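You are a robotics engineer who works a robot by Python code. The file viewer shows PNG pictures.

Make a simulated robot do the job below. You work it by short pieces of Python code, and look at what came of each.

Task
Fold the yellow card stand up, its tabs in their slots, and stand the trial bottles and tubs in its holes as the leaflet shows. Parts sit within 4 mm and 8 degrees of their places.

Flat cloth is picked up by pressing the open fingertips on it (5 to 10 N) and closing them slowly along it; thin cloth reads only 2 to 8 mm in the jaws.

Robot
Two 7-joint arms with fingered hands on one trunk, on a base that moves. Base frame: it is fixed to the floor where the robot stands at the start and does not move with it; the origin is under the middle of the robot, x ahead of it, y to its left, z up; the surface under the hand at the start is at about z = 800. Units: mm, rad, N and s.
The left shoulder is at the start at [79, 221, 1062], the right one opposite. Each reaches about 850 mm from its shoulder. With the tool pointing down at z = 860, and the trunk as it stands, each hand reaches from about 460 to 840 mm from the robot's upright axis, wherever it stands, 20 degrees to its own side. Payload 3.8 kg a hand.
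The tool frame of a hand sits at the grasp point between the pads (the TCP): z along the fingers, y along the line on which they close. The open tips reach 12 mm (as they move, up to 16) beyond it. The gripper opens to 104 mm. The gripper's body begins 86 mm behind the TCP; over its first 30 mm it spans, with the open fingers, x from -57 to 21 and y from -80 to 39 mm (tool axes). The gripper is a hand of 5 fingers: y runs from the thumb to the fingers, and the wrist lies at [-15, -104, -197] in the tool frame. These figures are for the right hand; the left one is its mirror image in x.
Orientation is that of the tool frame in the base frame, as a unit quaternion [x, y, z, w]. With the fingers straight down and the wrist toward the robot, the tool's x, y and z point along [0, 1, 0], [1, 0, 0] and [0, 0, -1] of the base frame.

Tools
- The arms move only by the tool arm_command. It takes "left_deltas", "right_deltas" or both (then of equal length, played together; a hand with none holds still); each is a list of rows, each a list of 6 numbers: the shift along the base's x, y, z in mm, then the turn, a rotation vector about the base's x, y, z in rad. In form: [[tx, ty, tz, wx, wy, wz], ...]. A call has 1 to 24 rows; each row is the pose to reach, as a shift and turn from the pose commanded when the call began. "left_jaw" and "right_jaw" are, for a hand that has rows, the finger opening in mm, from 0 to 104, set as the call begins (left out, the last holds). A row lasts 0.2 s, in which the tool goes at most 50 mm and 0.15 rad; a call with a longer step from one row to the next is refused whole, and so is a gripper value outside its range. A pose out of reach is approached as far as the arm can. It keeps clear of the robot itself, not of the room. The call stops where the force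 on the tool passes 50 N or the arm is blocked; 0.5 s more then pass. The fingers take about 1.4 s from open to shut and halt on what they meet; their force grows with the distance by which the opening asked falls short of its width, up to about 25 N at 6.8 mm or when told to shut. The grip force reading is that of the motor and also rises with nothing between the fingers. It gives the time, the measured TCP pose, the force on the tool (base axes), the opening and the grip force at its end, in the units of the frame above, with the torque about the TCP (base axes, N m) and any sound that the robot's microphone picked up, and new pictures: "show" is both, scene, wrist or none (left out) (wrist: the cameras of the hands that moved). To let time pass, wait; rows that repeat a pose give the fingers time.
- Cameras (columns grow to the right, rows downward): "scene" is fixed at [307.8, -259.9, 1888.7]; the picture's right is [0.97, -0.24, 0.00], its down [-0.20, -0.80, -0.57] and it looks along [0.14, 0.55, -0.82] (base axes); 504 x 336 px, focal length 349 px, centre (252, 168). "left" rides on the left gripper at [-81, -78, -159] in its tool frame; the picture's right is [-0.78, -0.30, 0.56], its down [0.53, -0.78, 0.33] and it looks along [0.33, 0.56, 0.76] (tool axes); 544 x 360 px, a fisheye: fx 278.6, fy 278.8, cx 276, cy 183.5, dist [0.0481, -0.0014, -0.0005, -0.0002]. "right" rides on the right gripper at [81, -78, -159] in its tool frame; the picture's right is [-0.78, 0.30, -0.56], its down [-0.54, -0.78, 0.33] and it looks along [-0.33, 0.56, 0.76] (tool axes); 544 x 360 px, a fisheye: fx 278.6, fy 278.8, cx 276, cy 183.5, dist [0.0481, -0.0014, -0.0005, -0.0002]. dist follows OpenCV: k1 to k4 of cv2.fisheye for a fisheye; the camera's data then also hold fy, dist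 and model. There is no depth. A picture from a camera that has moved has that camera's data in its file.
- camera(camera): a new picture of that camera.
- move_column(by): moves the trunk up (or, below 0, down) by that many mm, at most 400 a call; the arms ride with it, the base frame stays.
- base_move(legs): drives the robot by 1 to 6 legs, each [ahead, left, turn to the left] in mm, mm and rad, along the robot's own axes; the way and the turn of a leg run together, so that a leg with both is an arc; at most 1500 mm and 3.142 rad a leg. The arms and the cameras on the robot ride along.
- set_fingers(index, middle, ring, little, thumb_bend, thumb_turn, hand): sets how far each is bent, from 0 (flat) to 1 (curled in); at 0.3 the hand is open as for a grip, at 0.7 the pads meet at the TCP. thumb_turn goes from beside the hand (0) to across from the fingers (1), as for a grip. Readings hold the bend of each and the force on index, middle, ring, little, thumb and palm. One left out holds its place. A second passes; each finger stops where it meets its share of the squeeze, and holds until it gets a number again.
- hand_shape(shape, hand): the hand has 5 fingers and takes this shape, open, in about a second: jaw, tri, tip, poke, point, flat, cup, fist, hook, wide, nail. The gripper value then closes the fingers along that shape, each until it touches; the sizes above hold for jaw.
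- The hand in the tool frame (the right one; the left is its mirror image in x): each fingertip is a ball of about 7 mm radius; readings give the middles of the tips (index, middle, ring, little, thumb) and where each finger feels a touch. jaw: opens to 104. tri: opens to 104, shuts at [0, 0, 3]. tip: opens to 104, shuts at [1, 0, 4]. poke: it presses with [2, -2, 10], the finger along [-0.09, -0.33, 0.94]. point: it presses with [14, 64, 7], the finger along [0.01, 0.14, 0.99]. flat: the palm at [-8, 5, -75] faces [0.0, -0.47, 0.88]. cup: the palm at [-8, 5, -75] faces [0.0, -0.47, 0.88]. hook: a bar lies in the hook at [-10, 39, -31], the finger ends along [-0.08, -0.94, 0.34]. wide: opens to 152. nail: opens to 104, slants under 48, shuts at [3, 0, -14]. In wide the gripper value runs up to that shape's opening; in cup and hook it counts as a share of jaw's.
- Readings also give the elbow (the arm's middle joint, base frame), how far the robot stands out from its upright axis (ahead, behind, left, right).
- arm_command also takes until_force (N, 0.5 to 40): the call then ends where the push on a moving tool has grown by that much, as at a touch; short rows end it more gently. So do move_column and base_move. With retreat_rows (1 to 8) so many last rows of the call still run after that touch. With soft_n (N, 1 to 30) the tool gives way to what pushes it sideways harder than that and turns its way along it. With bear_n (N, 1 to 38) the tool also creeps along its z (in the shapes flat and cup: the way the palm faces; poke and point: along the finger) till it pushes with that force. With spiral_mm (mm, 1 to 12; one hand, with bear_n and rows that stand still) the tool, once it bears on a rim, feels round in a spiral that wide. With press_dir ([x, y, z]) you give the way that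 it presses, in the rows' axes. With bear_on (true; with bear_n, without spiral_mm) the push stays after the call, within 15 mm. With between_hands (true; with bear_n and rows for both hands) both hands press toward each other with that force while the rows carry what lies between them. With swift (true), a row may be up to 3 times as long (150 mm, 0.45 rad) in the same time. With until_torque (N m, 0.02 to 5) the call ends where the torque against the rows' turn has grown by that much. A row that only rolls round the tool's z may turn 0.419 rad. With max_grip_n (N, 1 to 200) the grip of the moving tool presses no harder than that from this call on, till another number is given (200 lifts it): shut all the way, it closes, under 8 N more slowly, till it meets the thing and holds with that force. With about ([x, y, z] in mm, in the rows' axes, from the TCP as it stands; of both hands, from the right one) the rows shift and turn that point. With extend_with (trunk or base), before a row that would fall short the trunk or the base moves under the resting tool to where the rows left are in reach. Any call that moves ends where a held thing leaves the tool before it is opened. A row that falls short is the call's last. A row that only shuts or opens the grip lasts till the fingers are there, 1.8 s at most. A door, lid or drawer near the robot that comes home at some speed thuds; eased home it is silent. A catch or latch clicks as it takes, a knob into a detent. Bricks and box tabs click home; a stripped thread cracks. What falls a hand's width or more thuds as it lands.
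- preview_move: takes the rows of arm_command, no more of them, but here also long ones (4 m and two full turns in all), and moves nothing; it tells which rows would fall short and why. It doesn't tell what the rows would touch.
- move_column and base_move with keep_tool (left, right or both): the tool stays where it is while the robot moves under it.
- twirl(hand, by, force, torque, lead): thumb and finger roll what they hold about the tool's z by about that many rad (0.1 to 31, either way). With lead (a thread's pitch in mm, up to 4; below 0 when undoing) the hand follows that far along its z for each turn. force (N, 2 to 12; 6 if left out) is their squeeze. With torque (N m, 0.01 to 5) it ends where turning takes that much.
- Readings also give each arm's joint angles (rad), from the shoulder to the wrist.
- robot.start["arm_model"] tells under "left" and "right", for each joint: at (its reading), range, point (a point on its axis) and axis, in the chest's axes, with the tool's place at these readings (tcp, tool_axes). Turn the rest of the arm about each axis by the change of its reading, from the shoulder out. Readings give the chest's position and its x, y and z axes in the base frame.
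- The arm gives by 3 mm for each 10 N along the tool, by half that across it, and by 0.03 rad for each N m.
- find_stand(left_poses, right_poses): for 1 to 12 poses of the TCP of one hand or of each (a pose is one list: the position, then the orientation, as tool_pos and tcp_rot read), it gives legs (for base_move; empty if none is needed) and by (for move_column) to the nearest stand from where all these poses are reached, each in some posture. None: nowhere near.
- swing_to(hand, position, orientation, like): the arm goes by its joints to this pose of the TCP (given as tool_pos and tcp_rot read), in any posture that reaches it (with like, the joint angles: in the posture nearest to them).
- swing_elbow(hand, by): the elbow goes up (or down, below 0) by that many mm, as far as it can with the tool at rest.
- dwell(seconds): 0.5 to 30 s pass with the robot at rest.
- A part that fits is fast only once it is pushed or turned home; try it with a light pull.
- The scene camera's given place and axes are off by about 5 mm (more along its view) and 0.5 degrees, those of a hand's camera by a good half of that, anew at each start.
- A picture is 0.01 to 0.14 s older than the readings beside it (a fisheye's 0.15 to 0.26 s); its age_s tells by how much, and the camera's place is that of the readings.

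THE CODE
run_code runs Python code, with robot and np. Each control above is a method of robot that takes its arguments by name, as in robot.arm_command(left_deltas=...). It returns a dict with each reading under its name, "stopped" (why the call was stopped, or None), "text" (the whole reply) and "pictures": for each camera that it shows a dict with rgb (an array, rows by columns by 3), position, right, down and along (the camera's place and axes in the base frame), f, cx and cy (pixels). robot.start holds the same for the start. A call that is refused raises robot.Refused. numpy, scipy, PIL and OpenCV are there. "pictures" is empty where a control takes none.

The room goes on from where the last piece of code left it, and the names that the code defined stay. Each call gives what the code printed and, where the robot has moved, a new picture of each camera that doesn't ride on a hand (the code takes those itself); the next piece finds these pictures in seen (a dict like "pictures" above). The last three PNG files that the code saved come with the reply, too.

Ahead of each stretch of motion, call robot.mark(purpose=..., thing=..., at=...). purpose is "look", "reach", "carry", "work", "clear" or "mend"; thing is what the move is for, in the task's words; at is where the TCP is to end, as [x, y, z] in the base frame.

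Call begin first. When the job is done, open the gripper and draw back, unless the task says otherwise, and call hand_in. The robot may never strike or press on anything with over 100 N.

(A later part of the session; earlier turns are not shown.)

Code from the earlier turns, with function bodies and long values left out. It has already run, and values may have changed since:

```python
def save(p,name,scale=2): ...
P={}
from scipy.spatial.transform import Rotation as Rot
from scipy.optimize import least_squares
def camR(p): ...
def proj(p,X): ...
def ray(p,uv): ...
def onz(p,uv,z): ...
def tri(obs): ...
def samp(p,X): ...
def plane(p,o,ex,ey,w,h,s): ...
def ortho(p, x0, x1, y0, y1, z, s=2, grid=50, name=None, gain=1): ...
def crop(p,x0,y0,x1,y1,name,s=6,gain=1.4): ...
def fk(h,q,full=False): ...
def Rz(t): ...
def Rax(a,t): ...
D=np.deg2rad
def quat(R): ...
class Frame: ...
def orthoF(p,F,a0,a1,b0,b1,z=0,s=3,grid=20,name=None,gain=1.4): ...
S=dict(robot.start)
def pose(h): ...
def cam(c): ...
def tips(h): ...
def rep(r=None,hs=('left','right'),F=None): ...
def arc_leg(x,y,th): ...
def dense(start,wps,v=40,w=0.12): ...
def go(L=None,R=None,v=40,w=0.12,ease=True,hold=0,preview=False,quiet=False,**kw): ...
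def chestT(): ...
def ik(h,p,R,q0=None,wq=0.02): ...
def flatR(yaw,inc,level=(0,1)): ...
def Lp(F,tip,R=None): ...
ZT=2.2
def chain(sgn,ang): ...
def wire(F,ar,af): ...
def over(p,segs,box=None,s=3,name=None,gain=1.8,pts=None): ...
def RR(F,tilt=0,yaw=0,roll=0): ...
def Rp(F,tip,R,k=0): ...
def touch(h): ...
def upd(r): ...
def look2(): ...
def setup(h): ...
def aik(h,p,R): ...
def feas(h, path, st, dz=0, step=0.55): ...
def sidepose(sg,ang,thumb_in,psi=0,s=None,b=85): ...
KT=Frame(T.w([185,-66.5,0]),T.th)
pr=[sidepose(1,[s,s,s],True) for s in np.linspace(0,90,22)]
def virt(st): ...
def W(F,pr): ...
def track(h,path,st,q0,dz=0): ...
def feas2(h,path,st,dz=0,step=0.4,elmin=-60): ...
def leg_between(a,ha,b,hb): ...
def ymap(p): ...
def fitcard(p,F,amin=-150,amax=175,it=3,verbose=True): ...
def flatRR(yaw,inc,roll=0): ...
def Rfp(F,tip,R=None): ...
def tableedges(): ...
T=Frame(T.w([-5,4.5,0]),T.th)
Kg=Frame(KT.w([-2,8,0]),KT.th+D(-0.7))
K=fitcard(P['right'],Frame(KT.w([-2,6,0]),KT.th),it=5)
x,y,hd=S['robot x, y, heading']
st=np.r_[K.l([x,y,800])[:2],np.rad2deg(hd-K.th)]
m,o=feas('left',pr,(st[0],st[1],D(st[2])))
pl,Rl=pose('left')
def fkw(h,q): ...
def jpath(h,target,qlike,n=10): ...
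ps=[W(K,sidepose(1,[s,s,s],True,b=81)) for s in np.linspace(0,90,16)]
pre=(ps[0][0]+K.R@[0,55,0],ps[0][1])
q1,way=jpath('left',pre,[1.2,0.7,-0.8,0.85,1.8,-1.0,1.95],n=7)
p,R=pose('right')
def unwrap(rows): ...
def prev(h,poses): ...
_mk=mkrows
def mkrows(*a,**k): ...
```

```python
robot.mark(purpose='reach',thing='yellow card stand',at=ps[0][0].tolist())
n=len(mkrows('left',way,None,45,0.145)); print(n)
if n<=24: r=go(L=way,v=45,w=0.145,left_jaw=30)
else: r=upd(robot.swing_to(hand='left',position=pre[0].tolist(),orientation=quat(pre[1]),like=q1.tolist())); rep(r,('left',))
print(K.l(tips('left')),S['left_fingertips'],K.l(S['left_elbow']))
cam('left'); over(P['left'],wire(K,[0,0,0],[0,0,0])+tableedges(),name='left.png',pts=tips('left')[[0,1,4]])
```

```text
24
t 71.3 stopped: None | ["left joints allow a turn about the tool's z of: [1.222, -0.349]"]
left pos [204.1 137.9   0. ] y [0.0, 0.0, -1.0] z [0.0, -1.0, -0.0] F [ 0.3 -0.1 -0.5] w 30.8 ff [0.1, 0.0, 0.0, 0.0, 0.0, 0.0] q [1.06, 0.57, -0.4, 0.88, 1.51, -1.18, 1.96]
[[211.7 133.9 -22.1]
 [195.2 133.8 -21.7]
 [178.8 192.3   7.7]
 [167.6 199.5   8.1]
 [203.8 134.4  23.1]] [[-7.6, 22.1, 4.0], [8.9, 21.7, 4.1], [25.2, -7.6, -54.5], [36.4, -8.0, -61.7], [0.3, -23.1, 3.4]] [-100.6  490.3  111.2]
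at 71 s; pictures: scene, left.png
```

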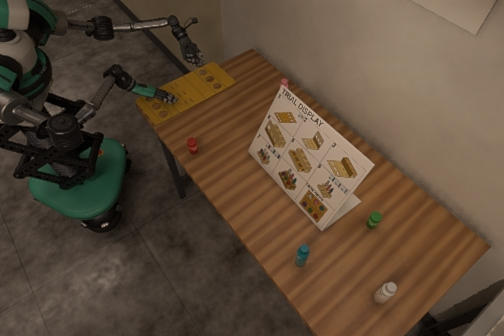

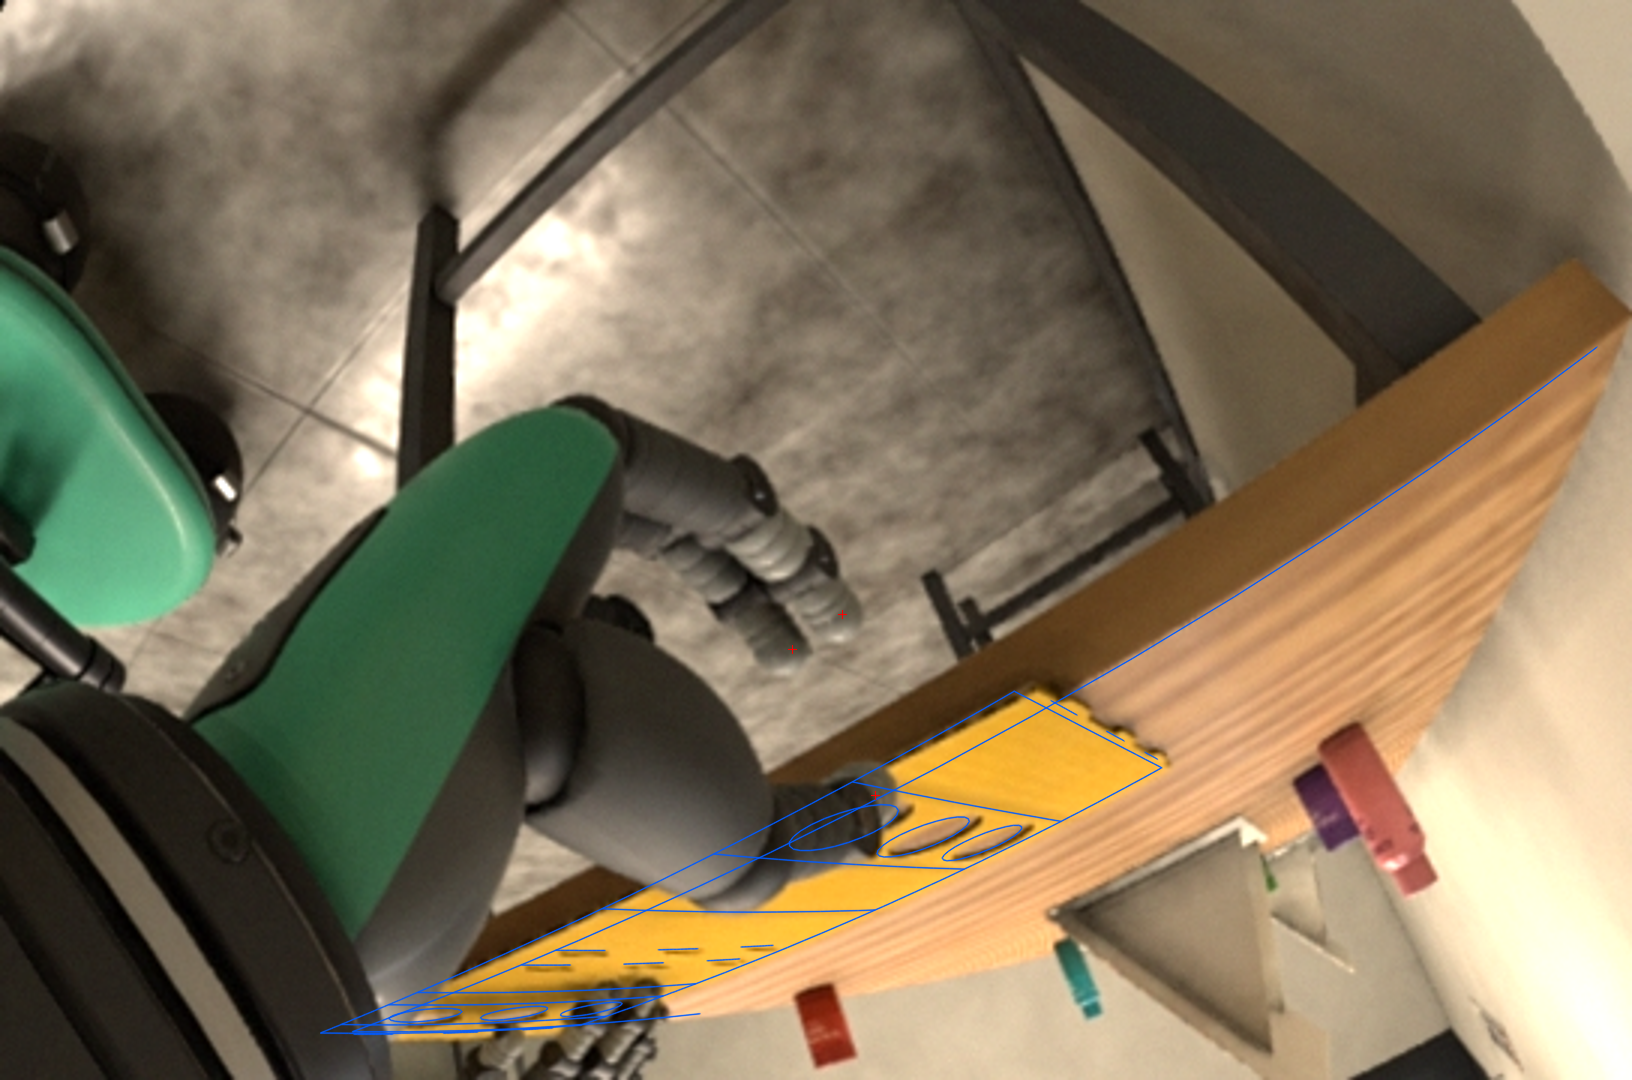

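```python
BP=79
ps=[W(K,sidepose(1,[s,s,s],True,b=BP)) for s in np.linspace(0,90,19)]
r=go(L=[ps[0]],v=18,quiet=True)
cam('left'); over(P['left'],wire(K,[0,0,0],[0,0,0])+tableedges(),box=(150,110,420,360),s=4,name='c1.png',pts=tips('left')[[0,1,4]])
print(r['stopped'],K.l(tips('left'))[[0,1,4]],S['left_contact_force'])
if not r['stopped'] and np.linalg.norm(S['left_contact_force'])<2.5:
    r=upd(robot.arm_command(left_deltas=[[0]*6],left_jaw=0,max_grip_n=20)); rep(r)
    print(K.l(tips('left'))[[0,1,4]],touch('left'),S['left_grasp_force'])
    cam('left'); over(P['left'],wire(K,[0,0,0],[0,0,0])+tableedges(),box=(150,110,420,360),s=4,name='c2.png',pts=tips('left')[[0,1,4]])
    print(prev('left',ps[1:]))
```

```text
None [[212.7  78.  -20.3]
 [196.2  78.  -19.9]
 [204.7  78.6  24.9]] [-0.1, 0.2, -0.3]
t 74.5 stopped: None | ["left joints allow a turn about the tool's z of: [1.222, -0.175]"]
left pos [204.5  81.7   2.2] y [0.0, 0.0, -1.0] z [-0.0, -1.0, -0.0] F [-0.3 -0.7  0.7] w 0.0 ff [6.6, 3.1, 0.0, 0.0, 10.0, 0.0] q [1.19, 0.44, -0.45, 0.71, 1.45, -1.13, 1.94]
right pos [-134.5   16.4  -15. ] y [0.95, -0.32, -0.0] z [-0.08, -0.22, -0.97] F [-0.1 -1.   7.8] w 96.0 ff [4.1, 4.4, 0.0, 0.0, 0.0, 0.0] q [1.62, 0.55, -1.6, 1.92, -2.45, 1.39, -2.06]
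[[213.6  77.8  -0.4]
 [196.1  78.7  -2.6]
 [204.1  78.6  11. ]] [[213.4, 77.4, 3.0], [195.5, 78.6, 3.2], None, None, [204.5, 79.0, 6.8]] 19.2
every row is in reach
at 74 s; pictures: scene, c1.png, c2.png
```

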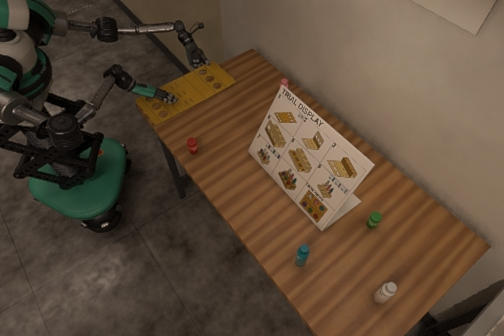

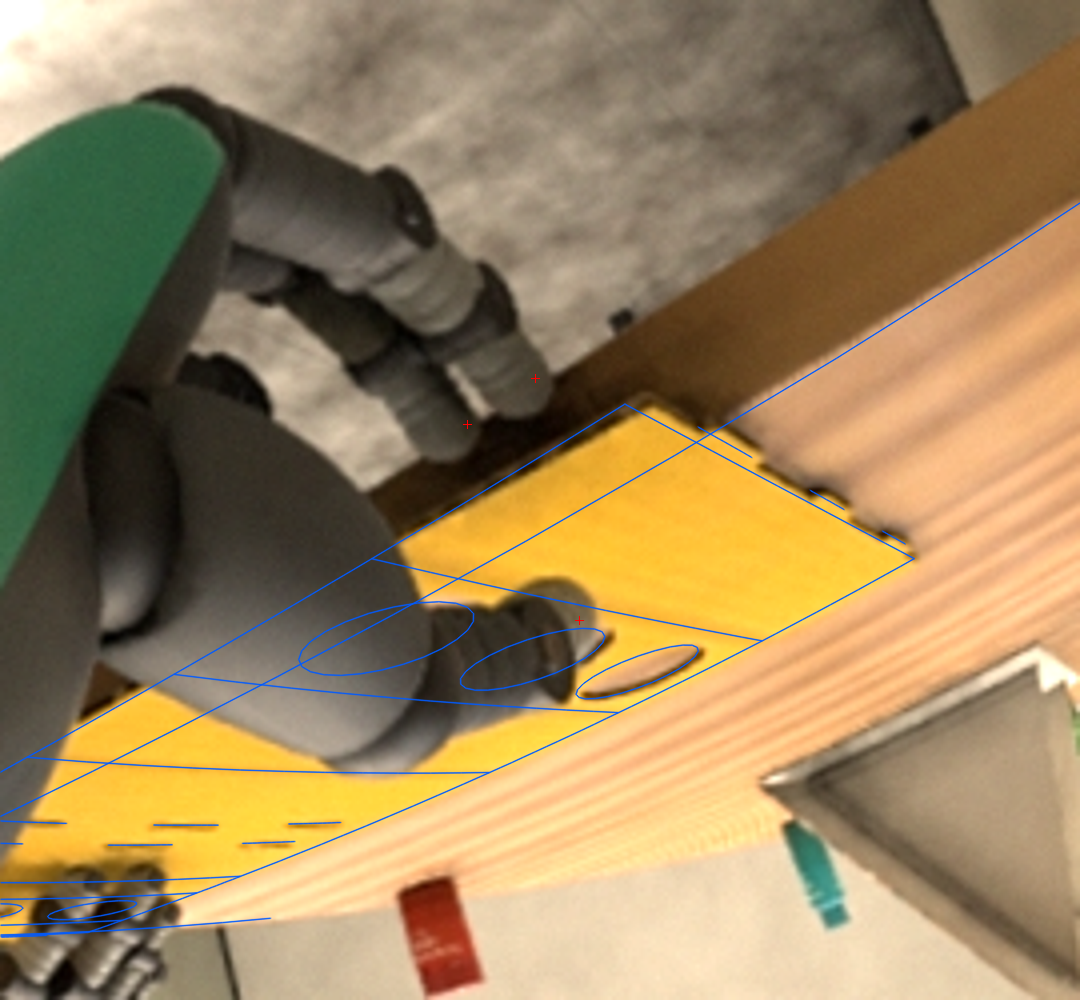

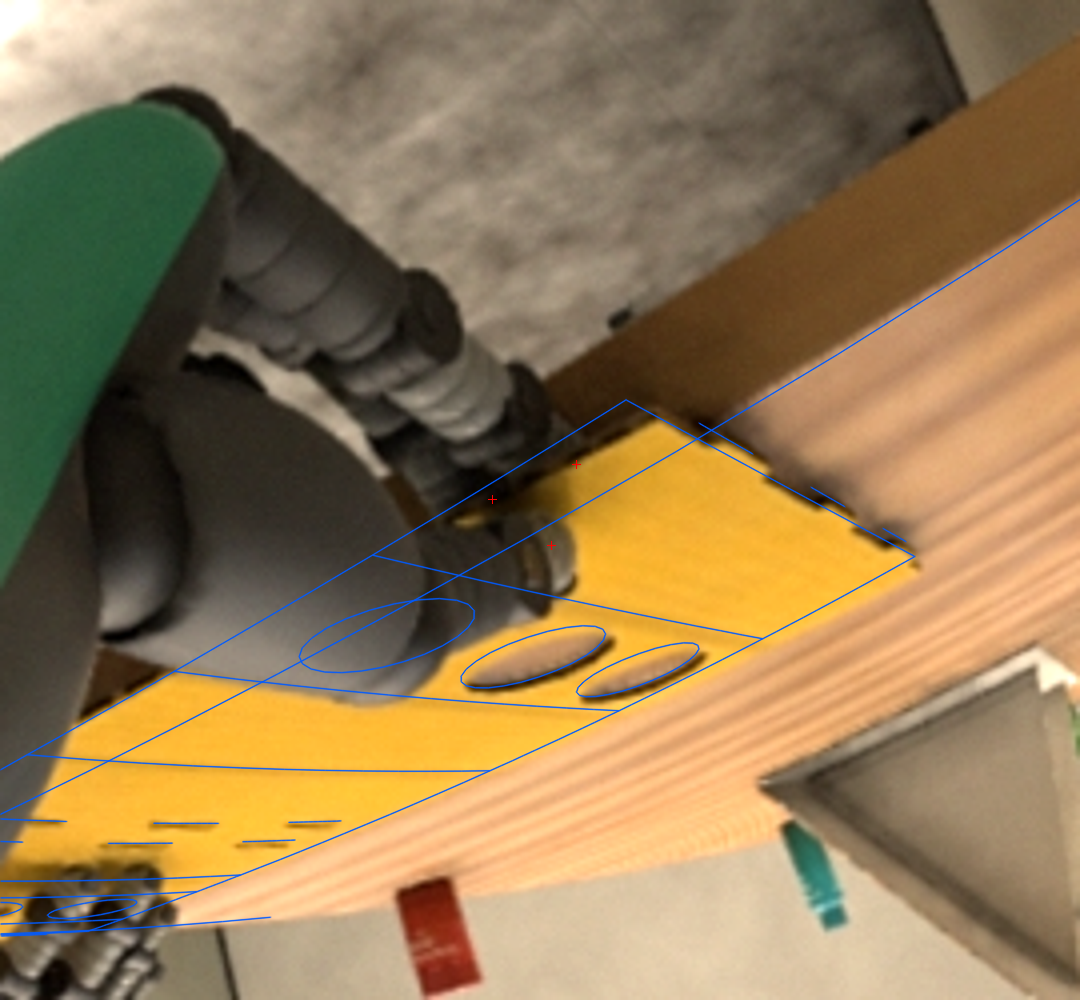

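```python
def sp(sg,ang,s=None,yo=2.7,b=None):
    p,R=sidepose(sg,ang,True,s=s,b=BP if b is None else b); return W(K,(p+yo*R[:,1],R))
robot.mark(purpose='work',thing='yellow card stand',at=sp(1,[90,90,90],26.5)[0].tolist())
r=go(L=[sp(1,[s,s,s],26.5) for s in np.linspace(0,42,15)[1:]],v=20,w=0.12,hold=2,until_force=8)
rep(None,('right',)); print(touch('left'),S['left_moment'])
def show(ar,af,cams=('left','right'),s=3):
    for c in cams:
        cam(c); over(P[c],wire(K,ar,af),s=s,name=c+'.png',pts=tips('left')[[0,1,4]],gain=1.6)
show([42]*3,[0]*3)
```

```text
t 82.4 stopped: None | ["left joints allow a turn about the tool's z of: [5.236, -3.316]"]
left pos [100.   83.7 117.6] y [0.81, -0.0, 0.59] z [-0.0, -1.0, 0.0] F [-0.8  0.5 -0.6] w 0.0 ff [15.7, 3.8, 0.0, 0.0, 19.9, 0.0] q [0.57, 0.51, -0.34, 1.54, 0.18, 0.26, 1.47]
right pos [-135.5   17.4  -13.8] y [0.95, -0.31, -0.01] z [-0.08, -0.22, -0.97] F [-1.2 -1.7  7.7] w 0.0 ff [5.8, 2.2, 0.0, 0.0, 0.0, 0.1] q [1.61, 0.55, -1.6, 1.92, -2.45, 1.39, -2.06]
[[92.6, 79.4, 126.9], [103.5, 81.0, 109.3], None, None, [95.9, 81.2, 115.8]] [-0.03, 0.16, 0.02]
at 83 s; pictures: scene, left.png, right.png
```

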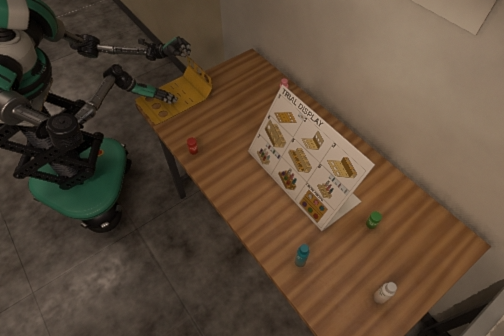

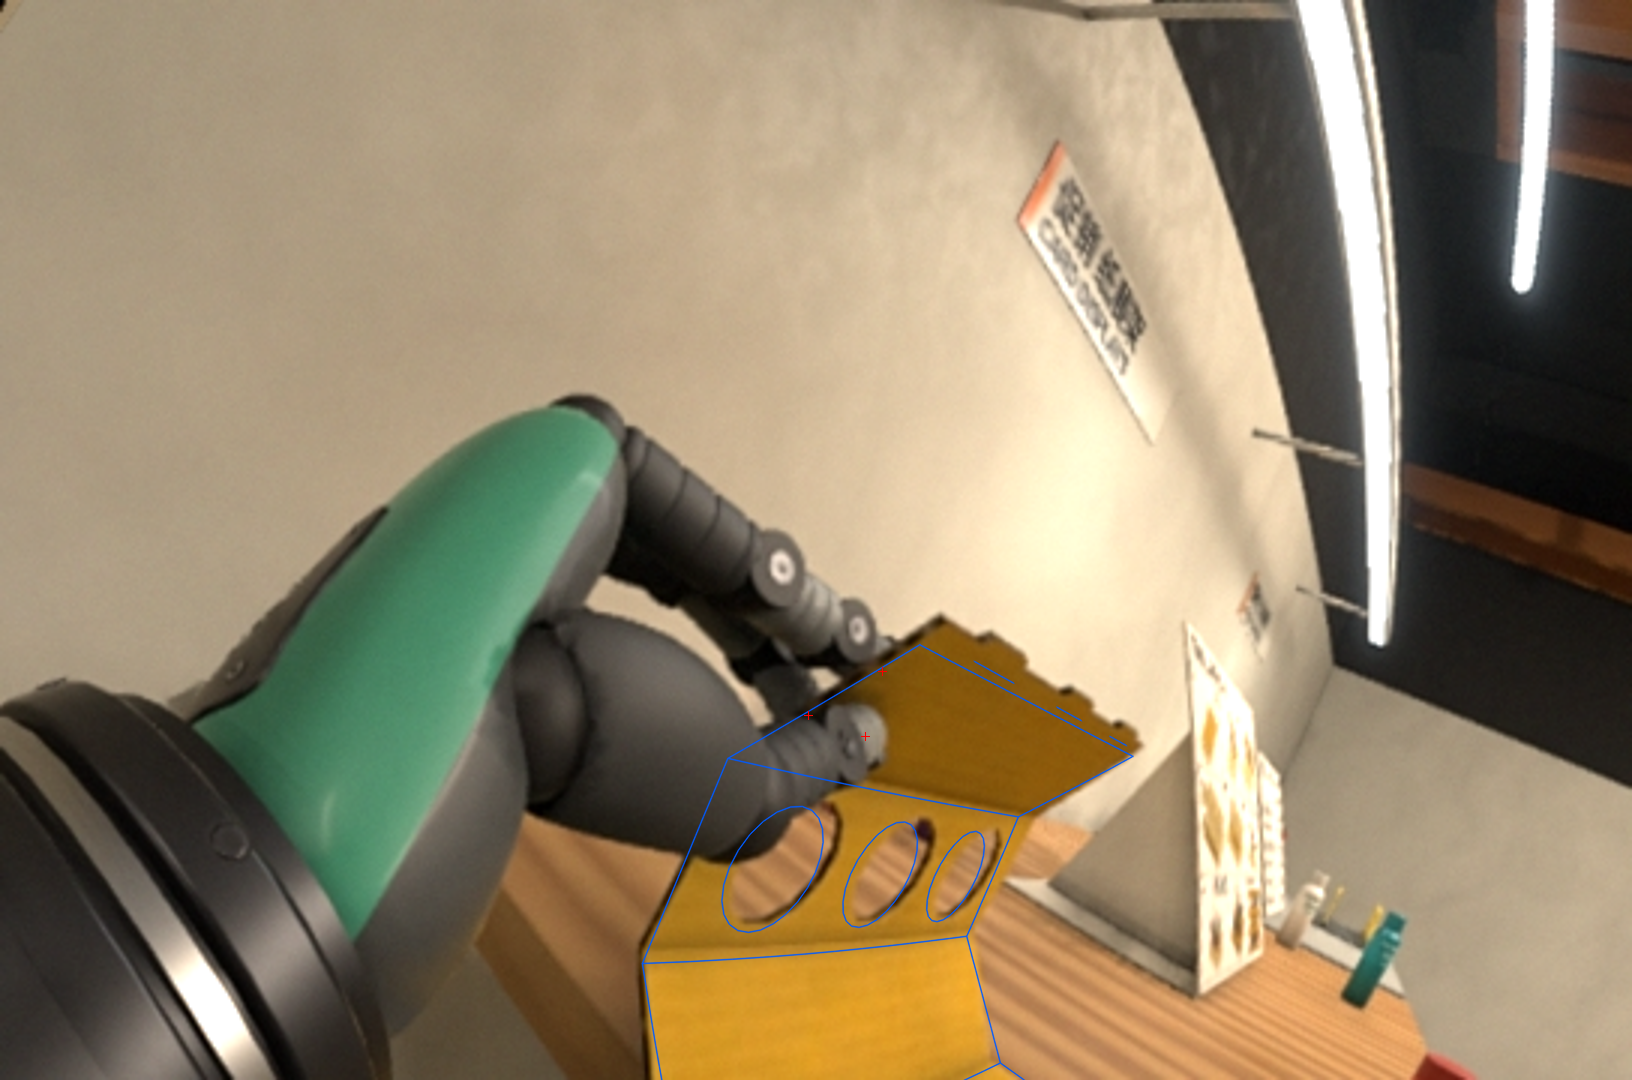

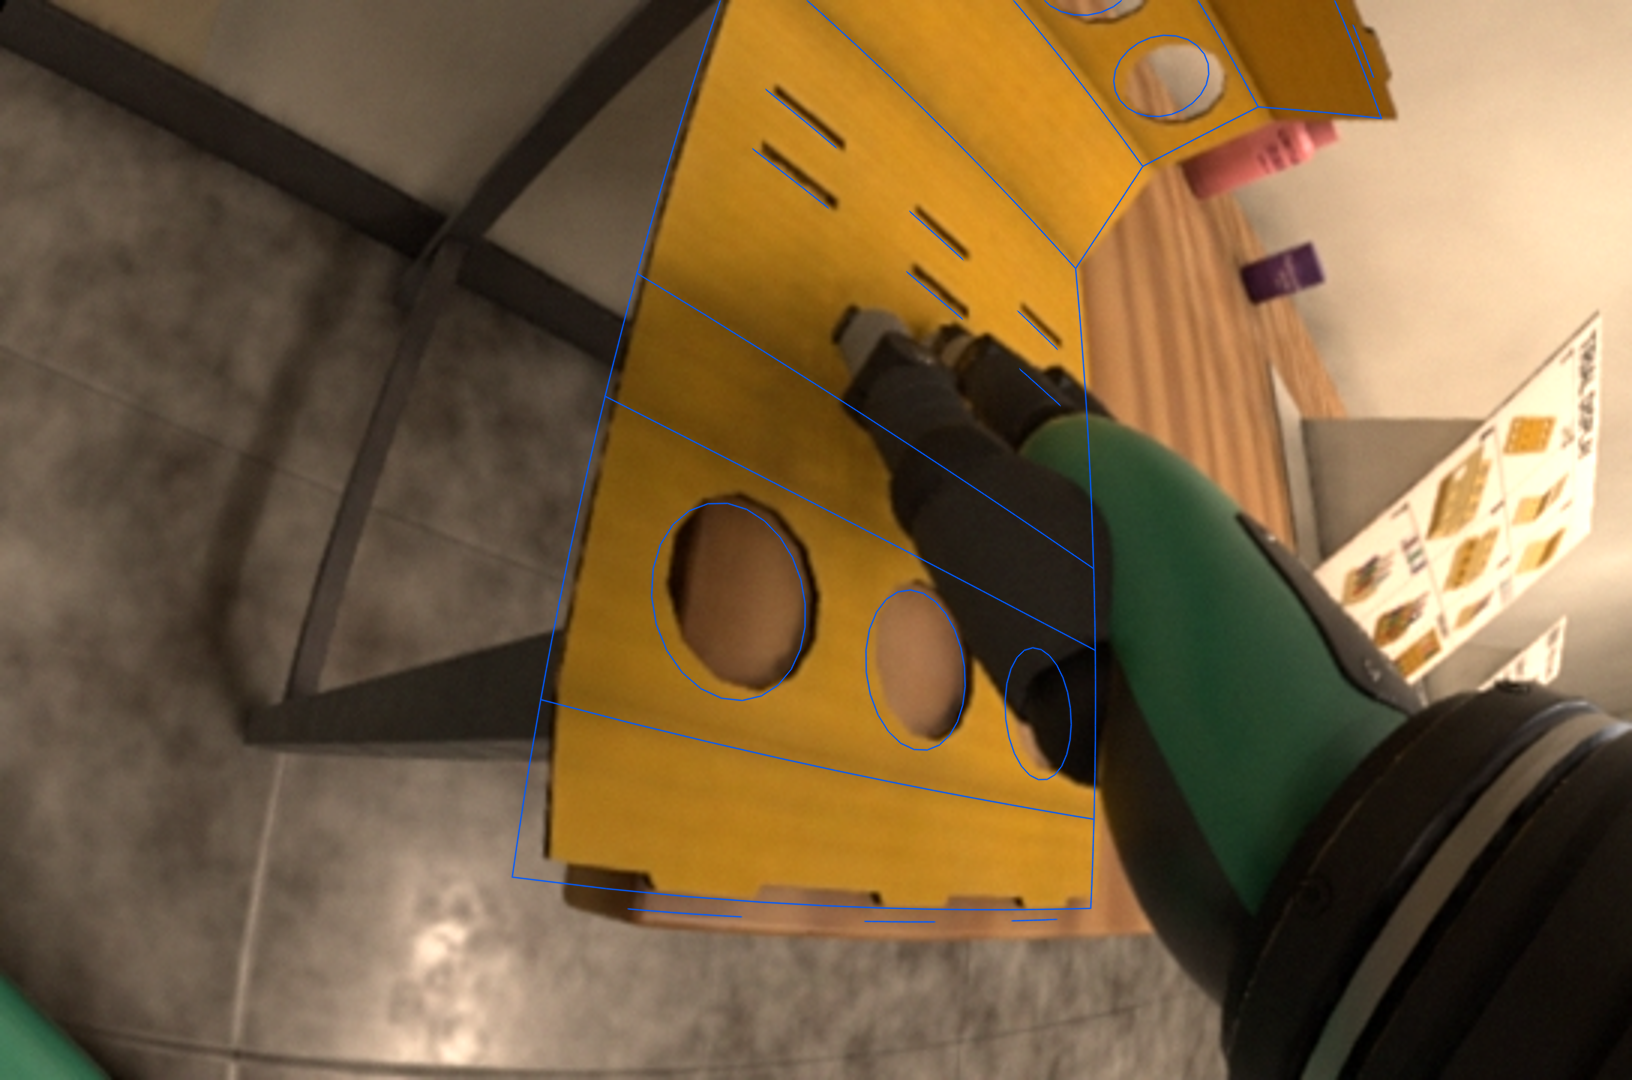

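```python
K=fitcard(P['right'],K,amax=60); C=K
r=go(L=[sp(1,[s,s,s],26.5) for s in np.linspace(42,76,12)[1:]],v=20,w=0.12,hold=2,until_force=10,left_jaw=0,max_grip_n=200)
rep(None,('right',)); print(touch('left'),S['left_moment'])
show([76]*3,[0]*3)
```

```text
fit n 79 rms 0.68 bias -0.02 in KT [1.2 2.2 0. ] 1.12 deg
t 87.9 stopped: None | ["left joints allow a turn about the tool's z of: [3.142, -5.061]"]
left pos [12.1 82.8 64.8] y [-0.75, 0.0, 0.66] z [-0.0, -1.0, 0.0] F [0.6 3.3 0. ] w 0.0 ff [19.4, 4.3, 0.0, 0.1, 24.5, 0.0] q [0.83, 0.47, -0.45, 1.06, -0.52, 1.39, 0.45]
right pos [-137.2   19.9  -13.1] y [0.95, -0.31, -0.0] z [-0.07, -0.22, -0.97] F [-0.  -1.5 10. ] w 0.0 ff [4.4, 4.5, 0.0, 0.1, 0.1, 0.0] q [1.62, 0.55, -1.6, 1.92, -2.45, 1.4, -2.06]
[[4.0, 78.1, 57.9], [19.6, 80.5, 70.5], None, None, [15.0, 80.6, 62.2]] [-0.11, 0.11, -0.08]
at 88 s; pictures: scene, left.png, right.png
```

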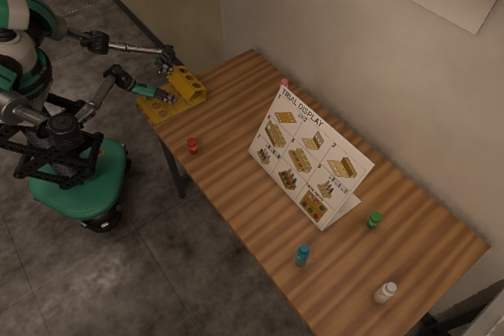

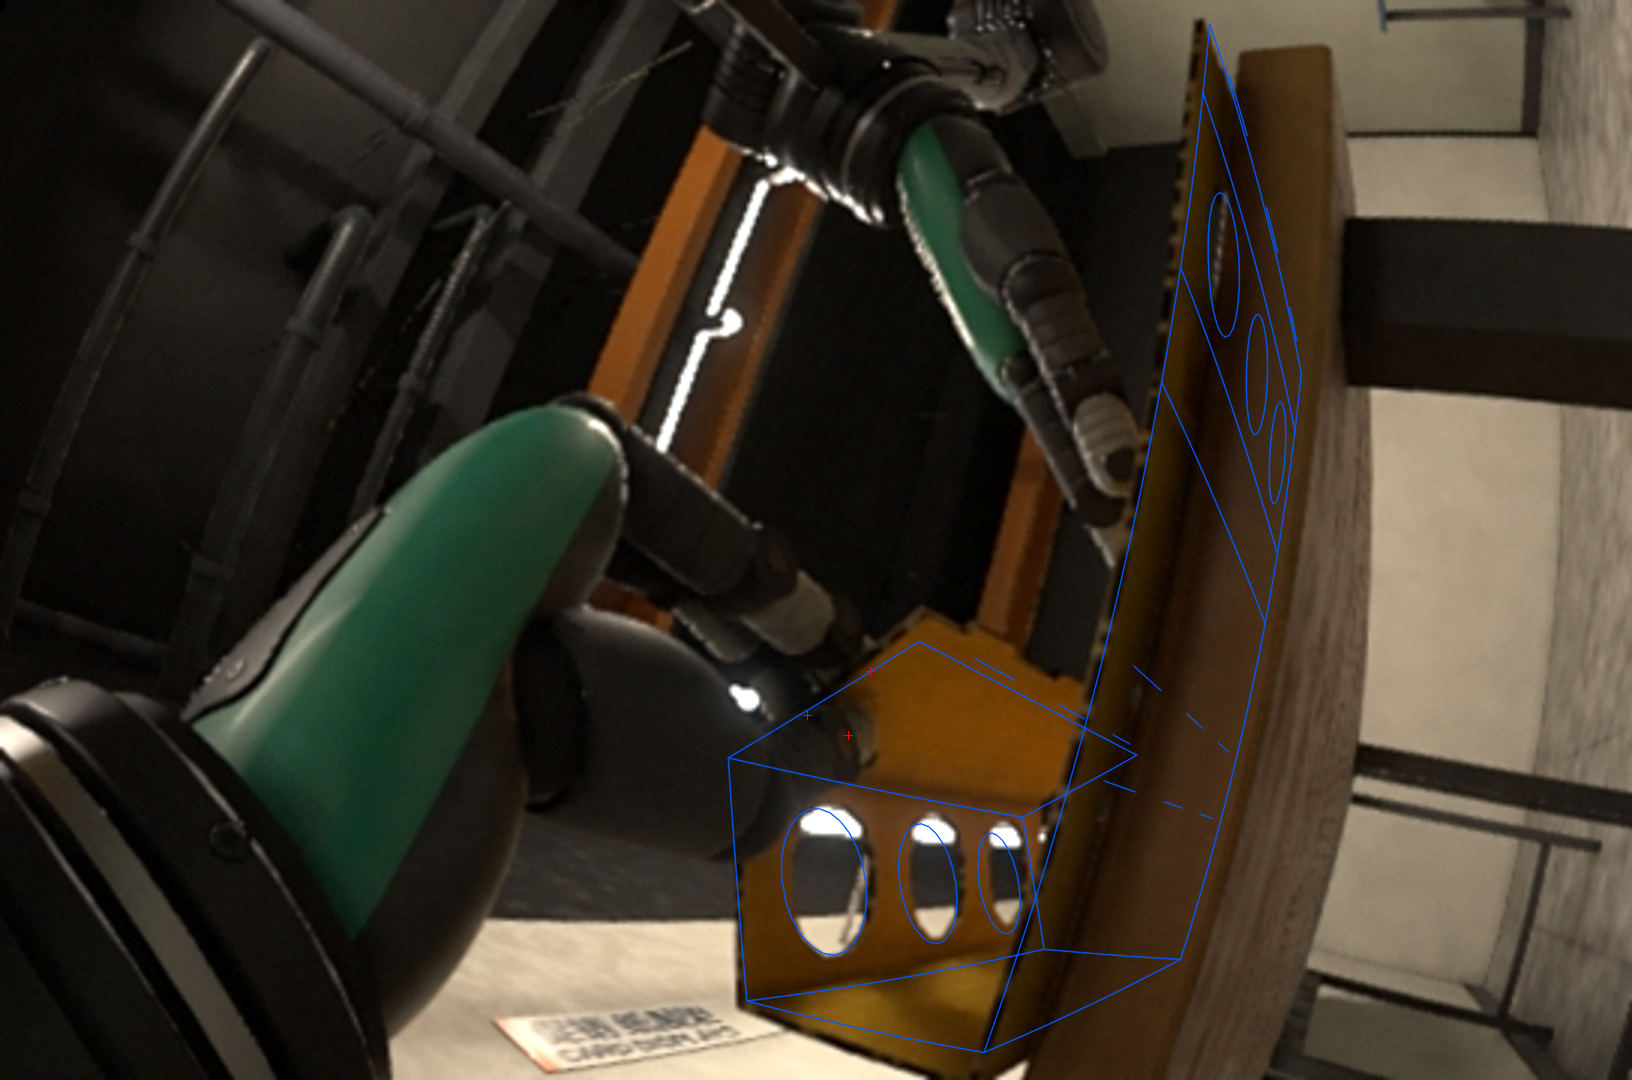

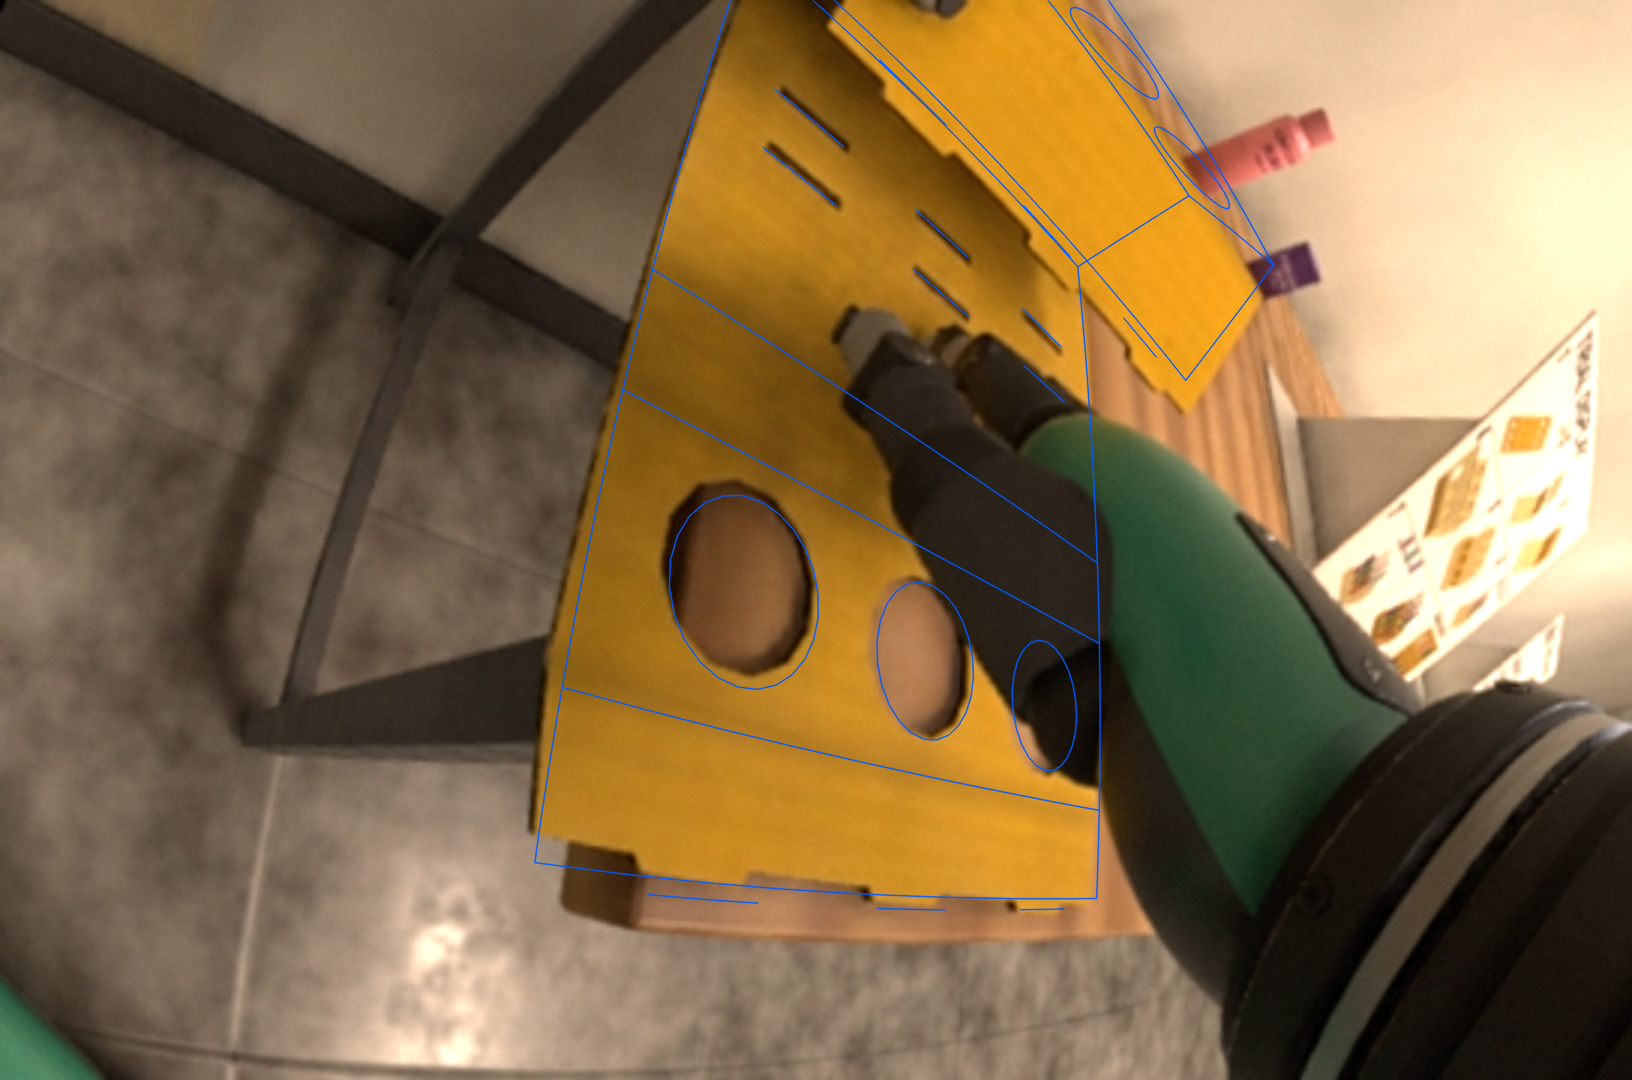

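```python
TH=2.5
def cardpt(panel,s,b,off,sg,ang):
    # panel 0 base (s=a), 1 wall, 2 top, 3 end; off: distance from inner(top) face toward outer face
    if panel==0: return np.array([s,b,ZT-off])
    c=chain(sg,ang); d=(c[panel]-c[panel-1]); d/=np.linalg.norm(d); n=sg*np.array([-d[1],d[0]])
    q=c[panel-1]+s*d-off*n; return np.array([q[0],b,q[1]])
def fit3(obs,sg,ang0,F,pri=0.05):
    def model(x,o):
        c,uv,pn,s,b,off=o; Rm=Rot.from_rotvec(x[3:6]/100).as_matrix()
        return F.w(Rm@cardpt(pn,s,b,off,sg,x[6:9])+x[:3])
    def f(x): return np.r_[np.concatenate([proj(P[o[0]],model(x,o))+(x[9:11] if o[0]=='left' else 0)-np.array(o[1])/3 for o in obs]),pri*x[:6],0.5*x[9:11]]
    s=least_squares(f,np.r_[np.zeros(6),ang0,0,0]); x=s.x
    print('shift',x[:3],'rot deg',np.rad2deg(x[3:6]/100),'ang',x[6:9],'sum %.1f'%x[6:9].sum(),'Lshift',x[9:],'res',s.fun[:2*len(obs)].reshape(-1,2).round(1).tolist())
    return x
obs=[('right',(828,25),3,54.5,90.3,TH),('right',(884,93),3,57.5,71.8,TH),('right',(943,155),3,57.5,46.8,TH),('right',(1028,243),3,57.5,12.5,TH),('right',(1068,288),3,57.5,-12.5,TH),('right',(1127,358),3,57.5,-46.8,TH),('right',(1186,412),3,54.5,-90.3,TH),
('right',(781,92),0,12.2,72.8,0),('right',(847,148),0,12.2,45.8,0),('right',(768,146),0,-12.2,72.8,0),('right',(840,205),0,-12.2,45.8,0),('right',(920,212),0,12.2,13.5,0),('right',(970,260),0,12.2,-13.5,0),('right',(1026,312),0,12.2,-45.8,0),('right',(1061,348),0,12.2,-72.8,0),
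('left',(922,610),3,54.5,90.3,0),('left',(741,1005),2,0,93.5,0),('left',(832,878),2,27.7,57.5,0),('left',(936,878),2,27.7,0,0),('left',(1008,873),2,27.7,-57.5,0)]
x=fit3(obs,1,[76,76,76],K)
c=chain(1,x[6:9]); print(c)
p,R=pose('left'); Rm=Rot.from_rotvec(x[3:6]/100).as_matrix(); pin=Rm.T@(K.l(p+R@[0,-2.7,3])-x[:3]); d=(c[3]-c[2])/54.5; print('pinch in card',pin,'s',(pin[[0,2]]-c[2])@d,'n',(pin[[0,2]]-c[2])@[-d[1],d[0]])
crop(P['left'],230,170,420,360,'c1.png',6,2.2)
```

```text
shift [-0.7 -0.7  0.4] rot deg [ 0.5  1.8 -1.3] ang [79.  82.9 59.2] sum 221.0 Lshift [-5.2 -0.1] res [[0.7, -0.4], [-1.4, -1.4], [1.8, 0.7], [-0.5, -1.0], [1.8, 1.5], [-0.1, -1.1], [-0.6, 0.1], [-0.4, -1.3], [0.1, -0.2], [0.1, -0.9], [0.4, -0.3], [-0.6, 0.1], [-0.2, 0.5], [-1.1, 0.7], [-0.0, 1.8], [3.0, -0.5], [0.3, -0.8], [0.3, 0.6], [-0.7, -0.0], [-1.6, 0.8]]
[[ 66.8   2.2]
 [ 77.4  56.7]
 [ 24.7  74. ]
 [-16.4  38.2]
 [-18.7  36.3]]
pinch in card [10.9 81.3 62.4] s 17.981853881881676 n -0.2893946418108541
at 88 s; pictures: c1.png
```

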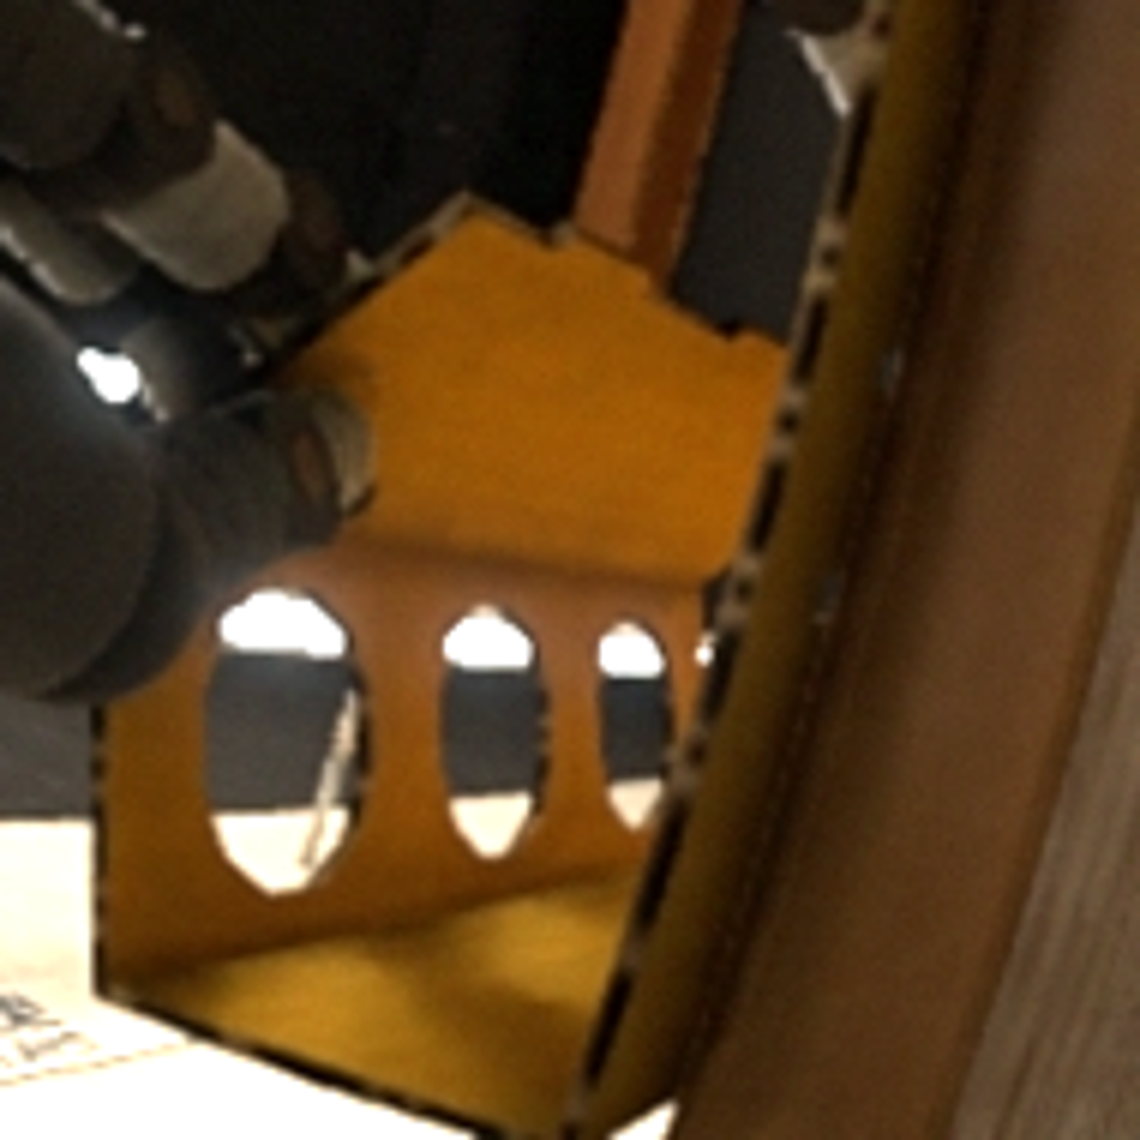

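```python
def pp(a,z,phi,sg=1,yo=2.2,b=None,F=None):
    d=np.array([sg*np.cos(D(phi)),0,np.sin(D(phi))]); n=sg*np.array([-d[2],0,d[0]]); y=-n; zz=np.array([0,-1.,0])
    return W(F or K,(np.array([a,BP if b is None else b,z])-3*zz+yo*y,np.c_[np.cross(y,zz),y,zz]))
def pinch(sg=1):
    p,R=pose('left'); y=K.R.T@R[:,1]; n=-y; d=sg*np.array([n[2],0,-n[0]]); phi=np.rad2deg(np.arctan2(d[2],sg*d[0]))%360
    print('pinch',K.l(p+R@[0,-2.2,3]),'phi %.1f'%phi,'F',np.array(S['left_contact_force'])@K.R,'M',(np.array(S['left_moment'])@K.R).round(2).tolist(),'ff',S['left_finger forces'],touch('left'))
BP=79.5
wps=[pp(11,55,250),pp(11,49,268),pp(11,46,278)]
print(prev('left',wps))
r=go(L=wps,v=10,w=0.1,hold=2,until_force=6); pinch()
show([91,78,101],[0]*3)
```

```text
every row is in reach
t 90.8 stopped: None | ["left joints allow a turn about the tool's z of: [2.269, -5.934]"]
left pos [ 8.5 83.4 47.6] y [-0.99, 0.0, -0.13] z [-0.0, -1.0, 0.01] F [1.9 3.2 0.3] w 0.0 ff [19.7, 4.9, 0.1, 0.0, 25.4, 0.1] q [0.91, 0.58, -0.54, 1.19, -0.89, 1.39, -0.05]
pinch [10.7 80.4 47.9] phi 277.6 F [1.9 3.2 0.3] M [-0.03, 0.15, -0.05] ff [19.7, 4.9, 0.1, 0.0, 25.4, 0.1] [[9.9, 78.2, 37.9], [7.8, 79.8, 56.6], None, None, [12.3, 81.9, 47.5]]
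at 91 s; pictures: scene, left.png, right.png
```

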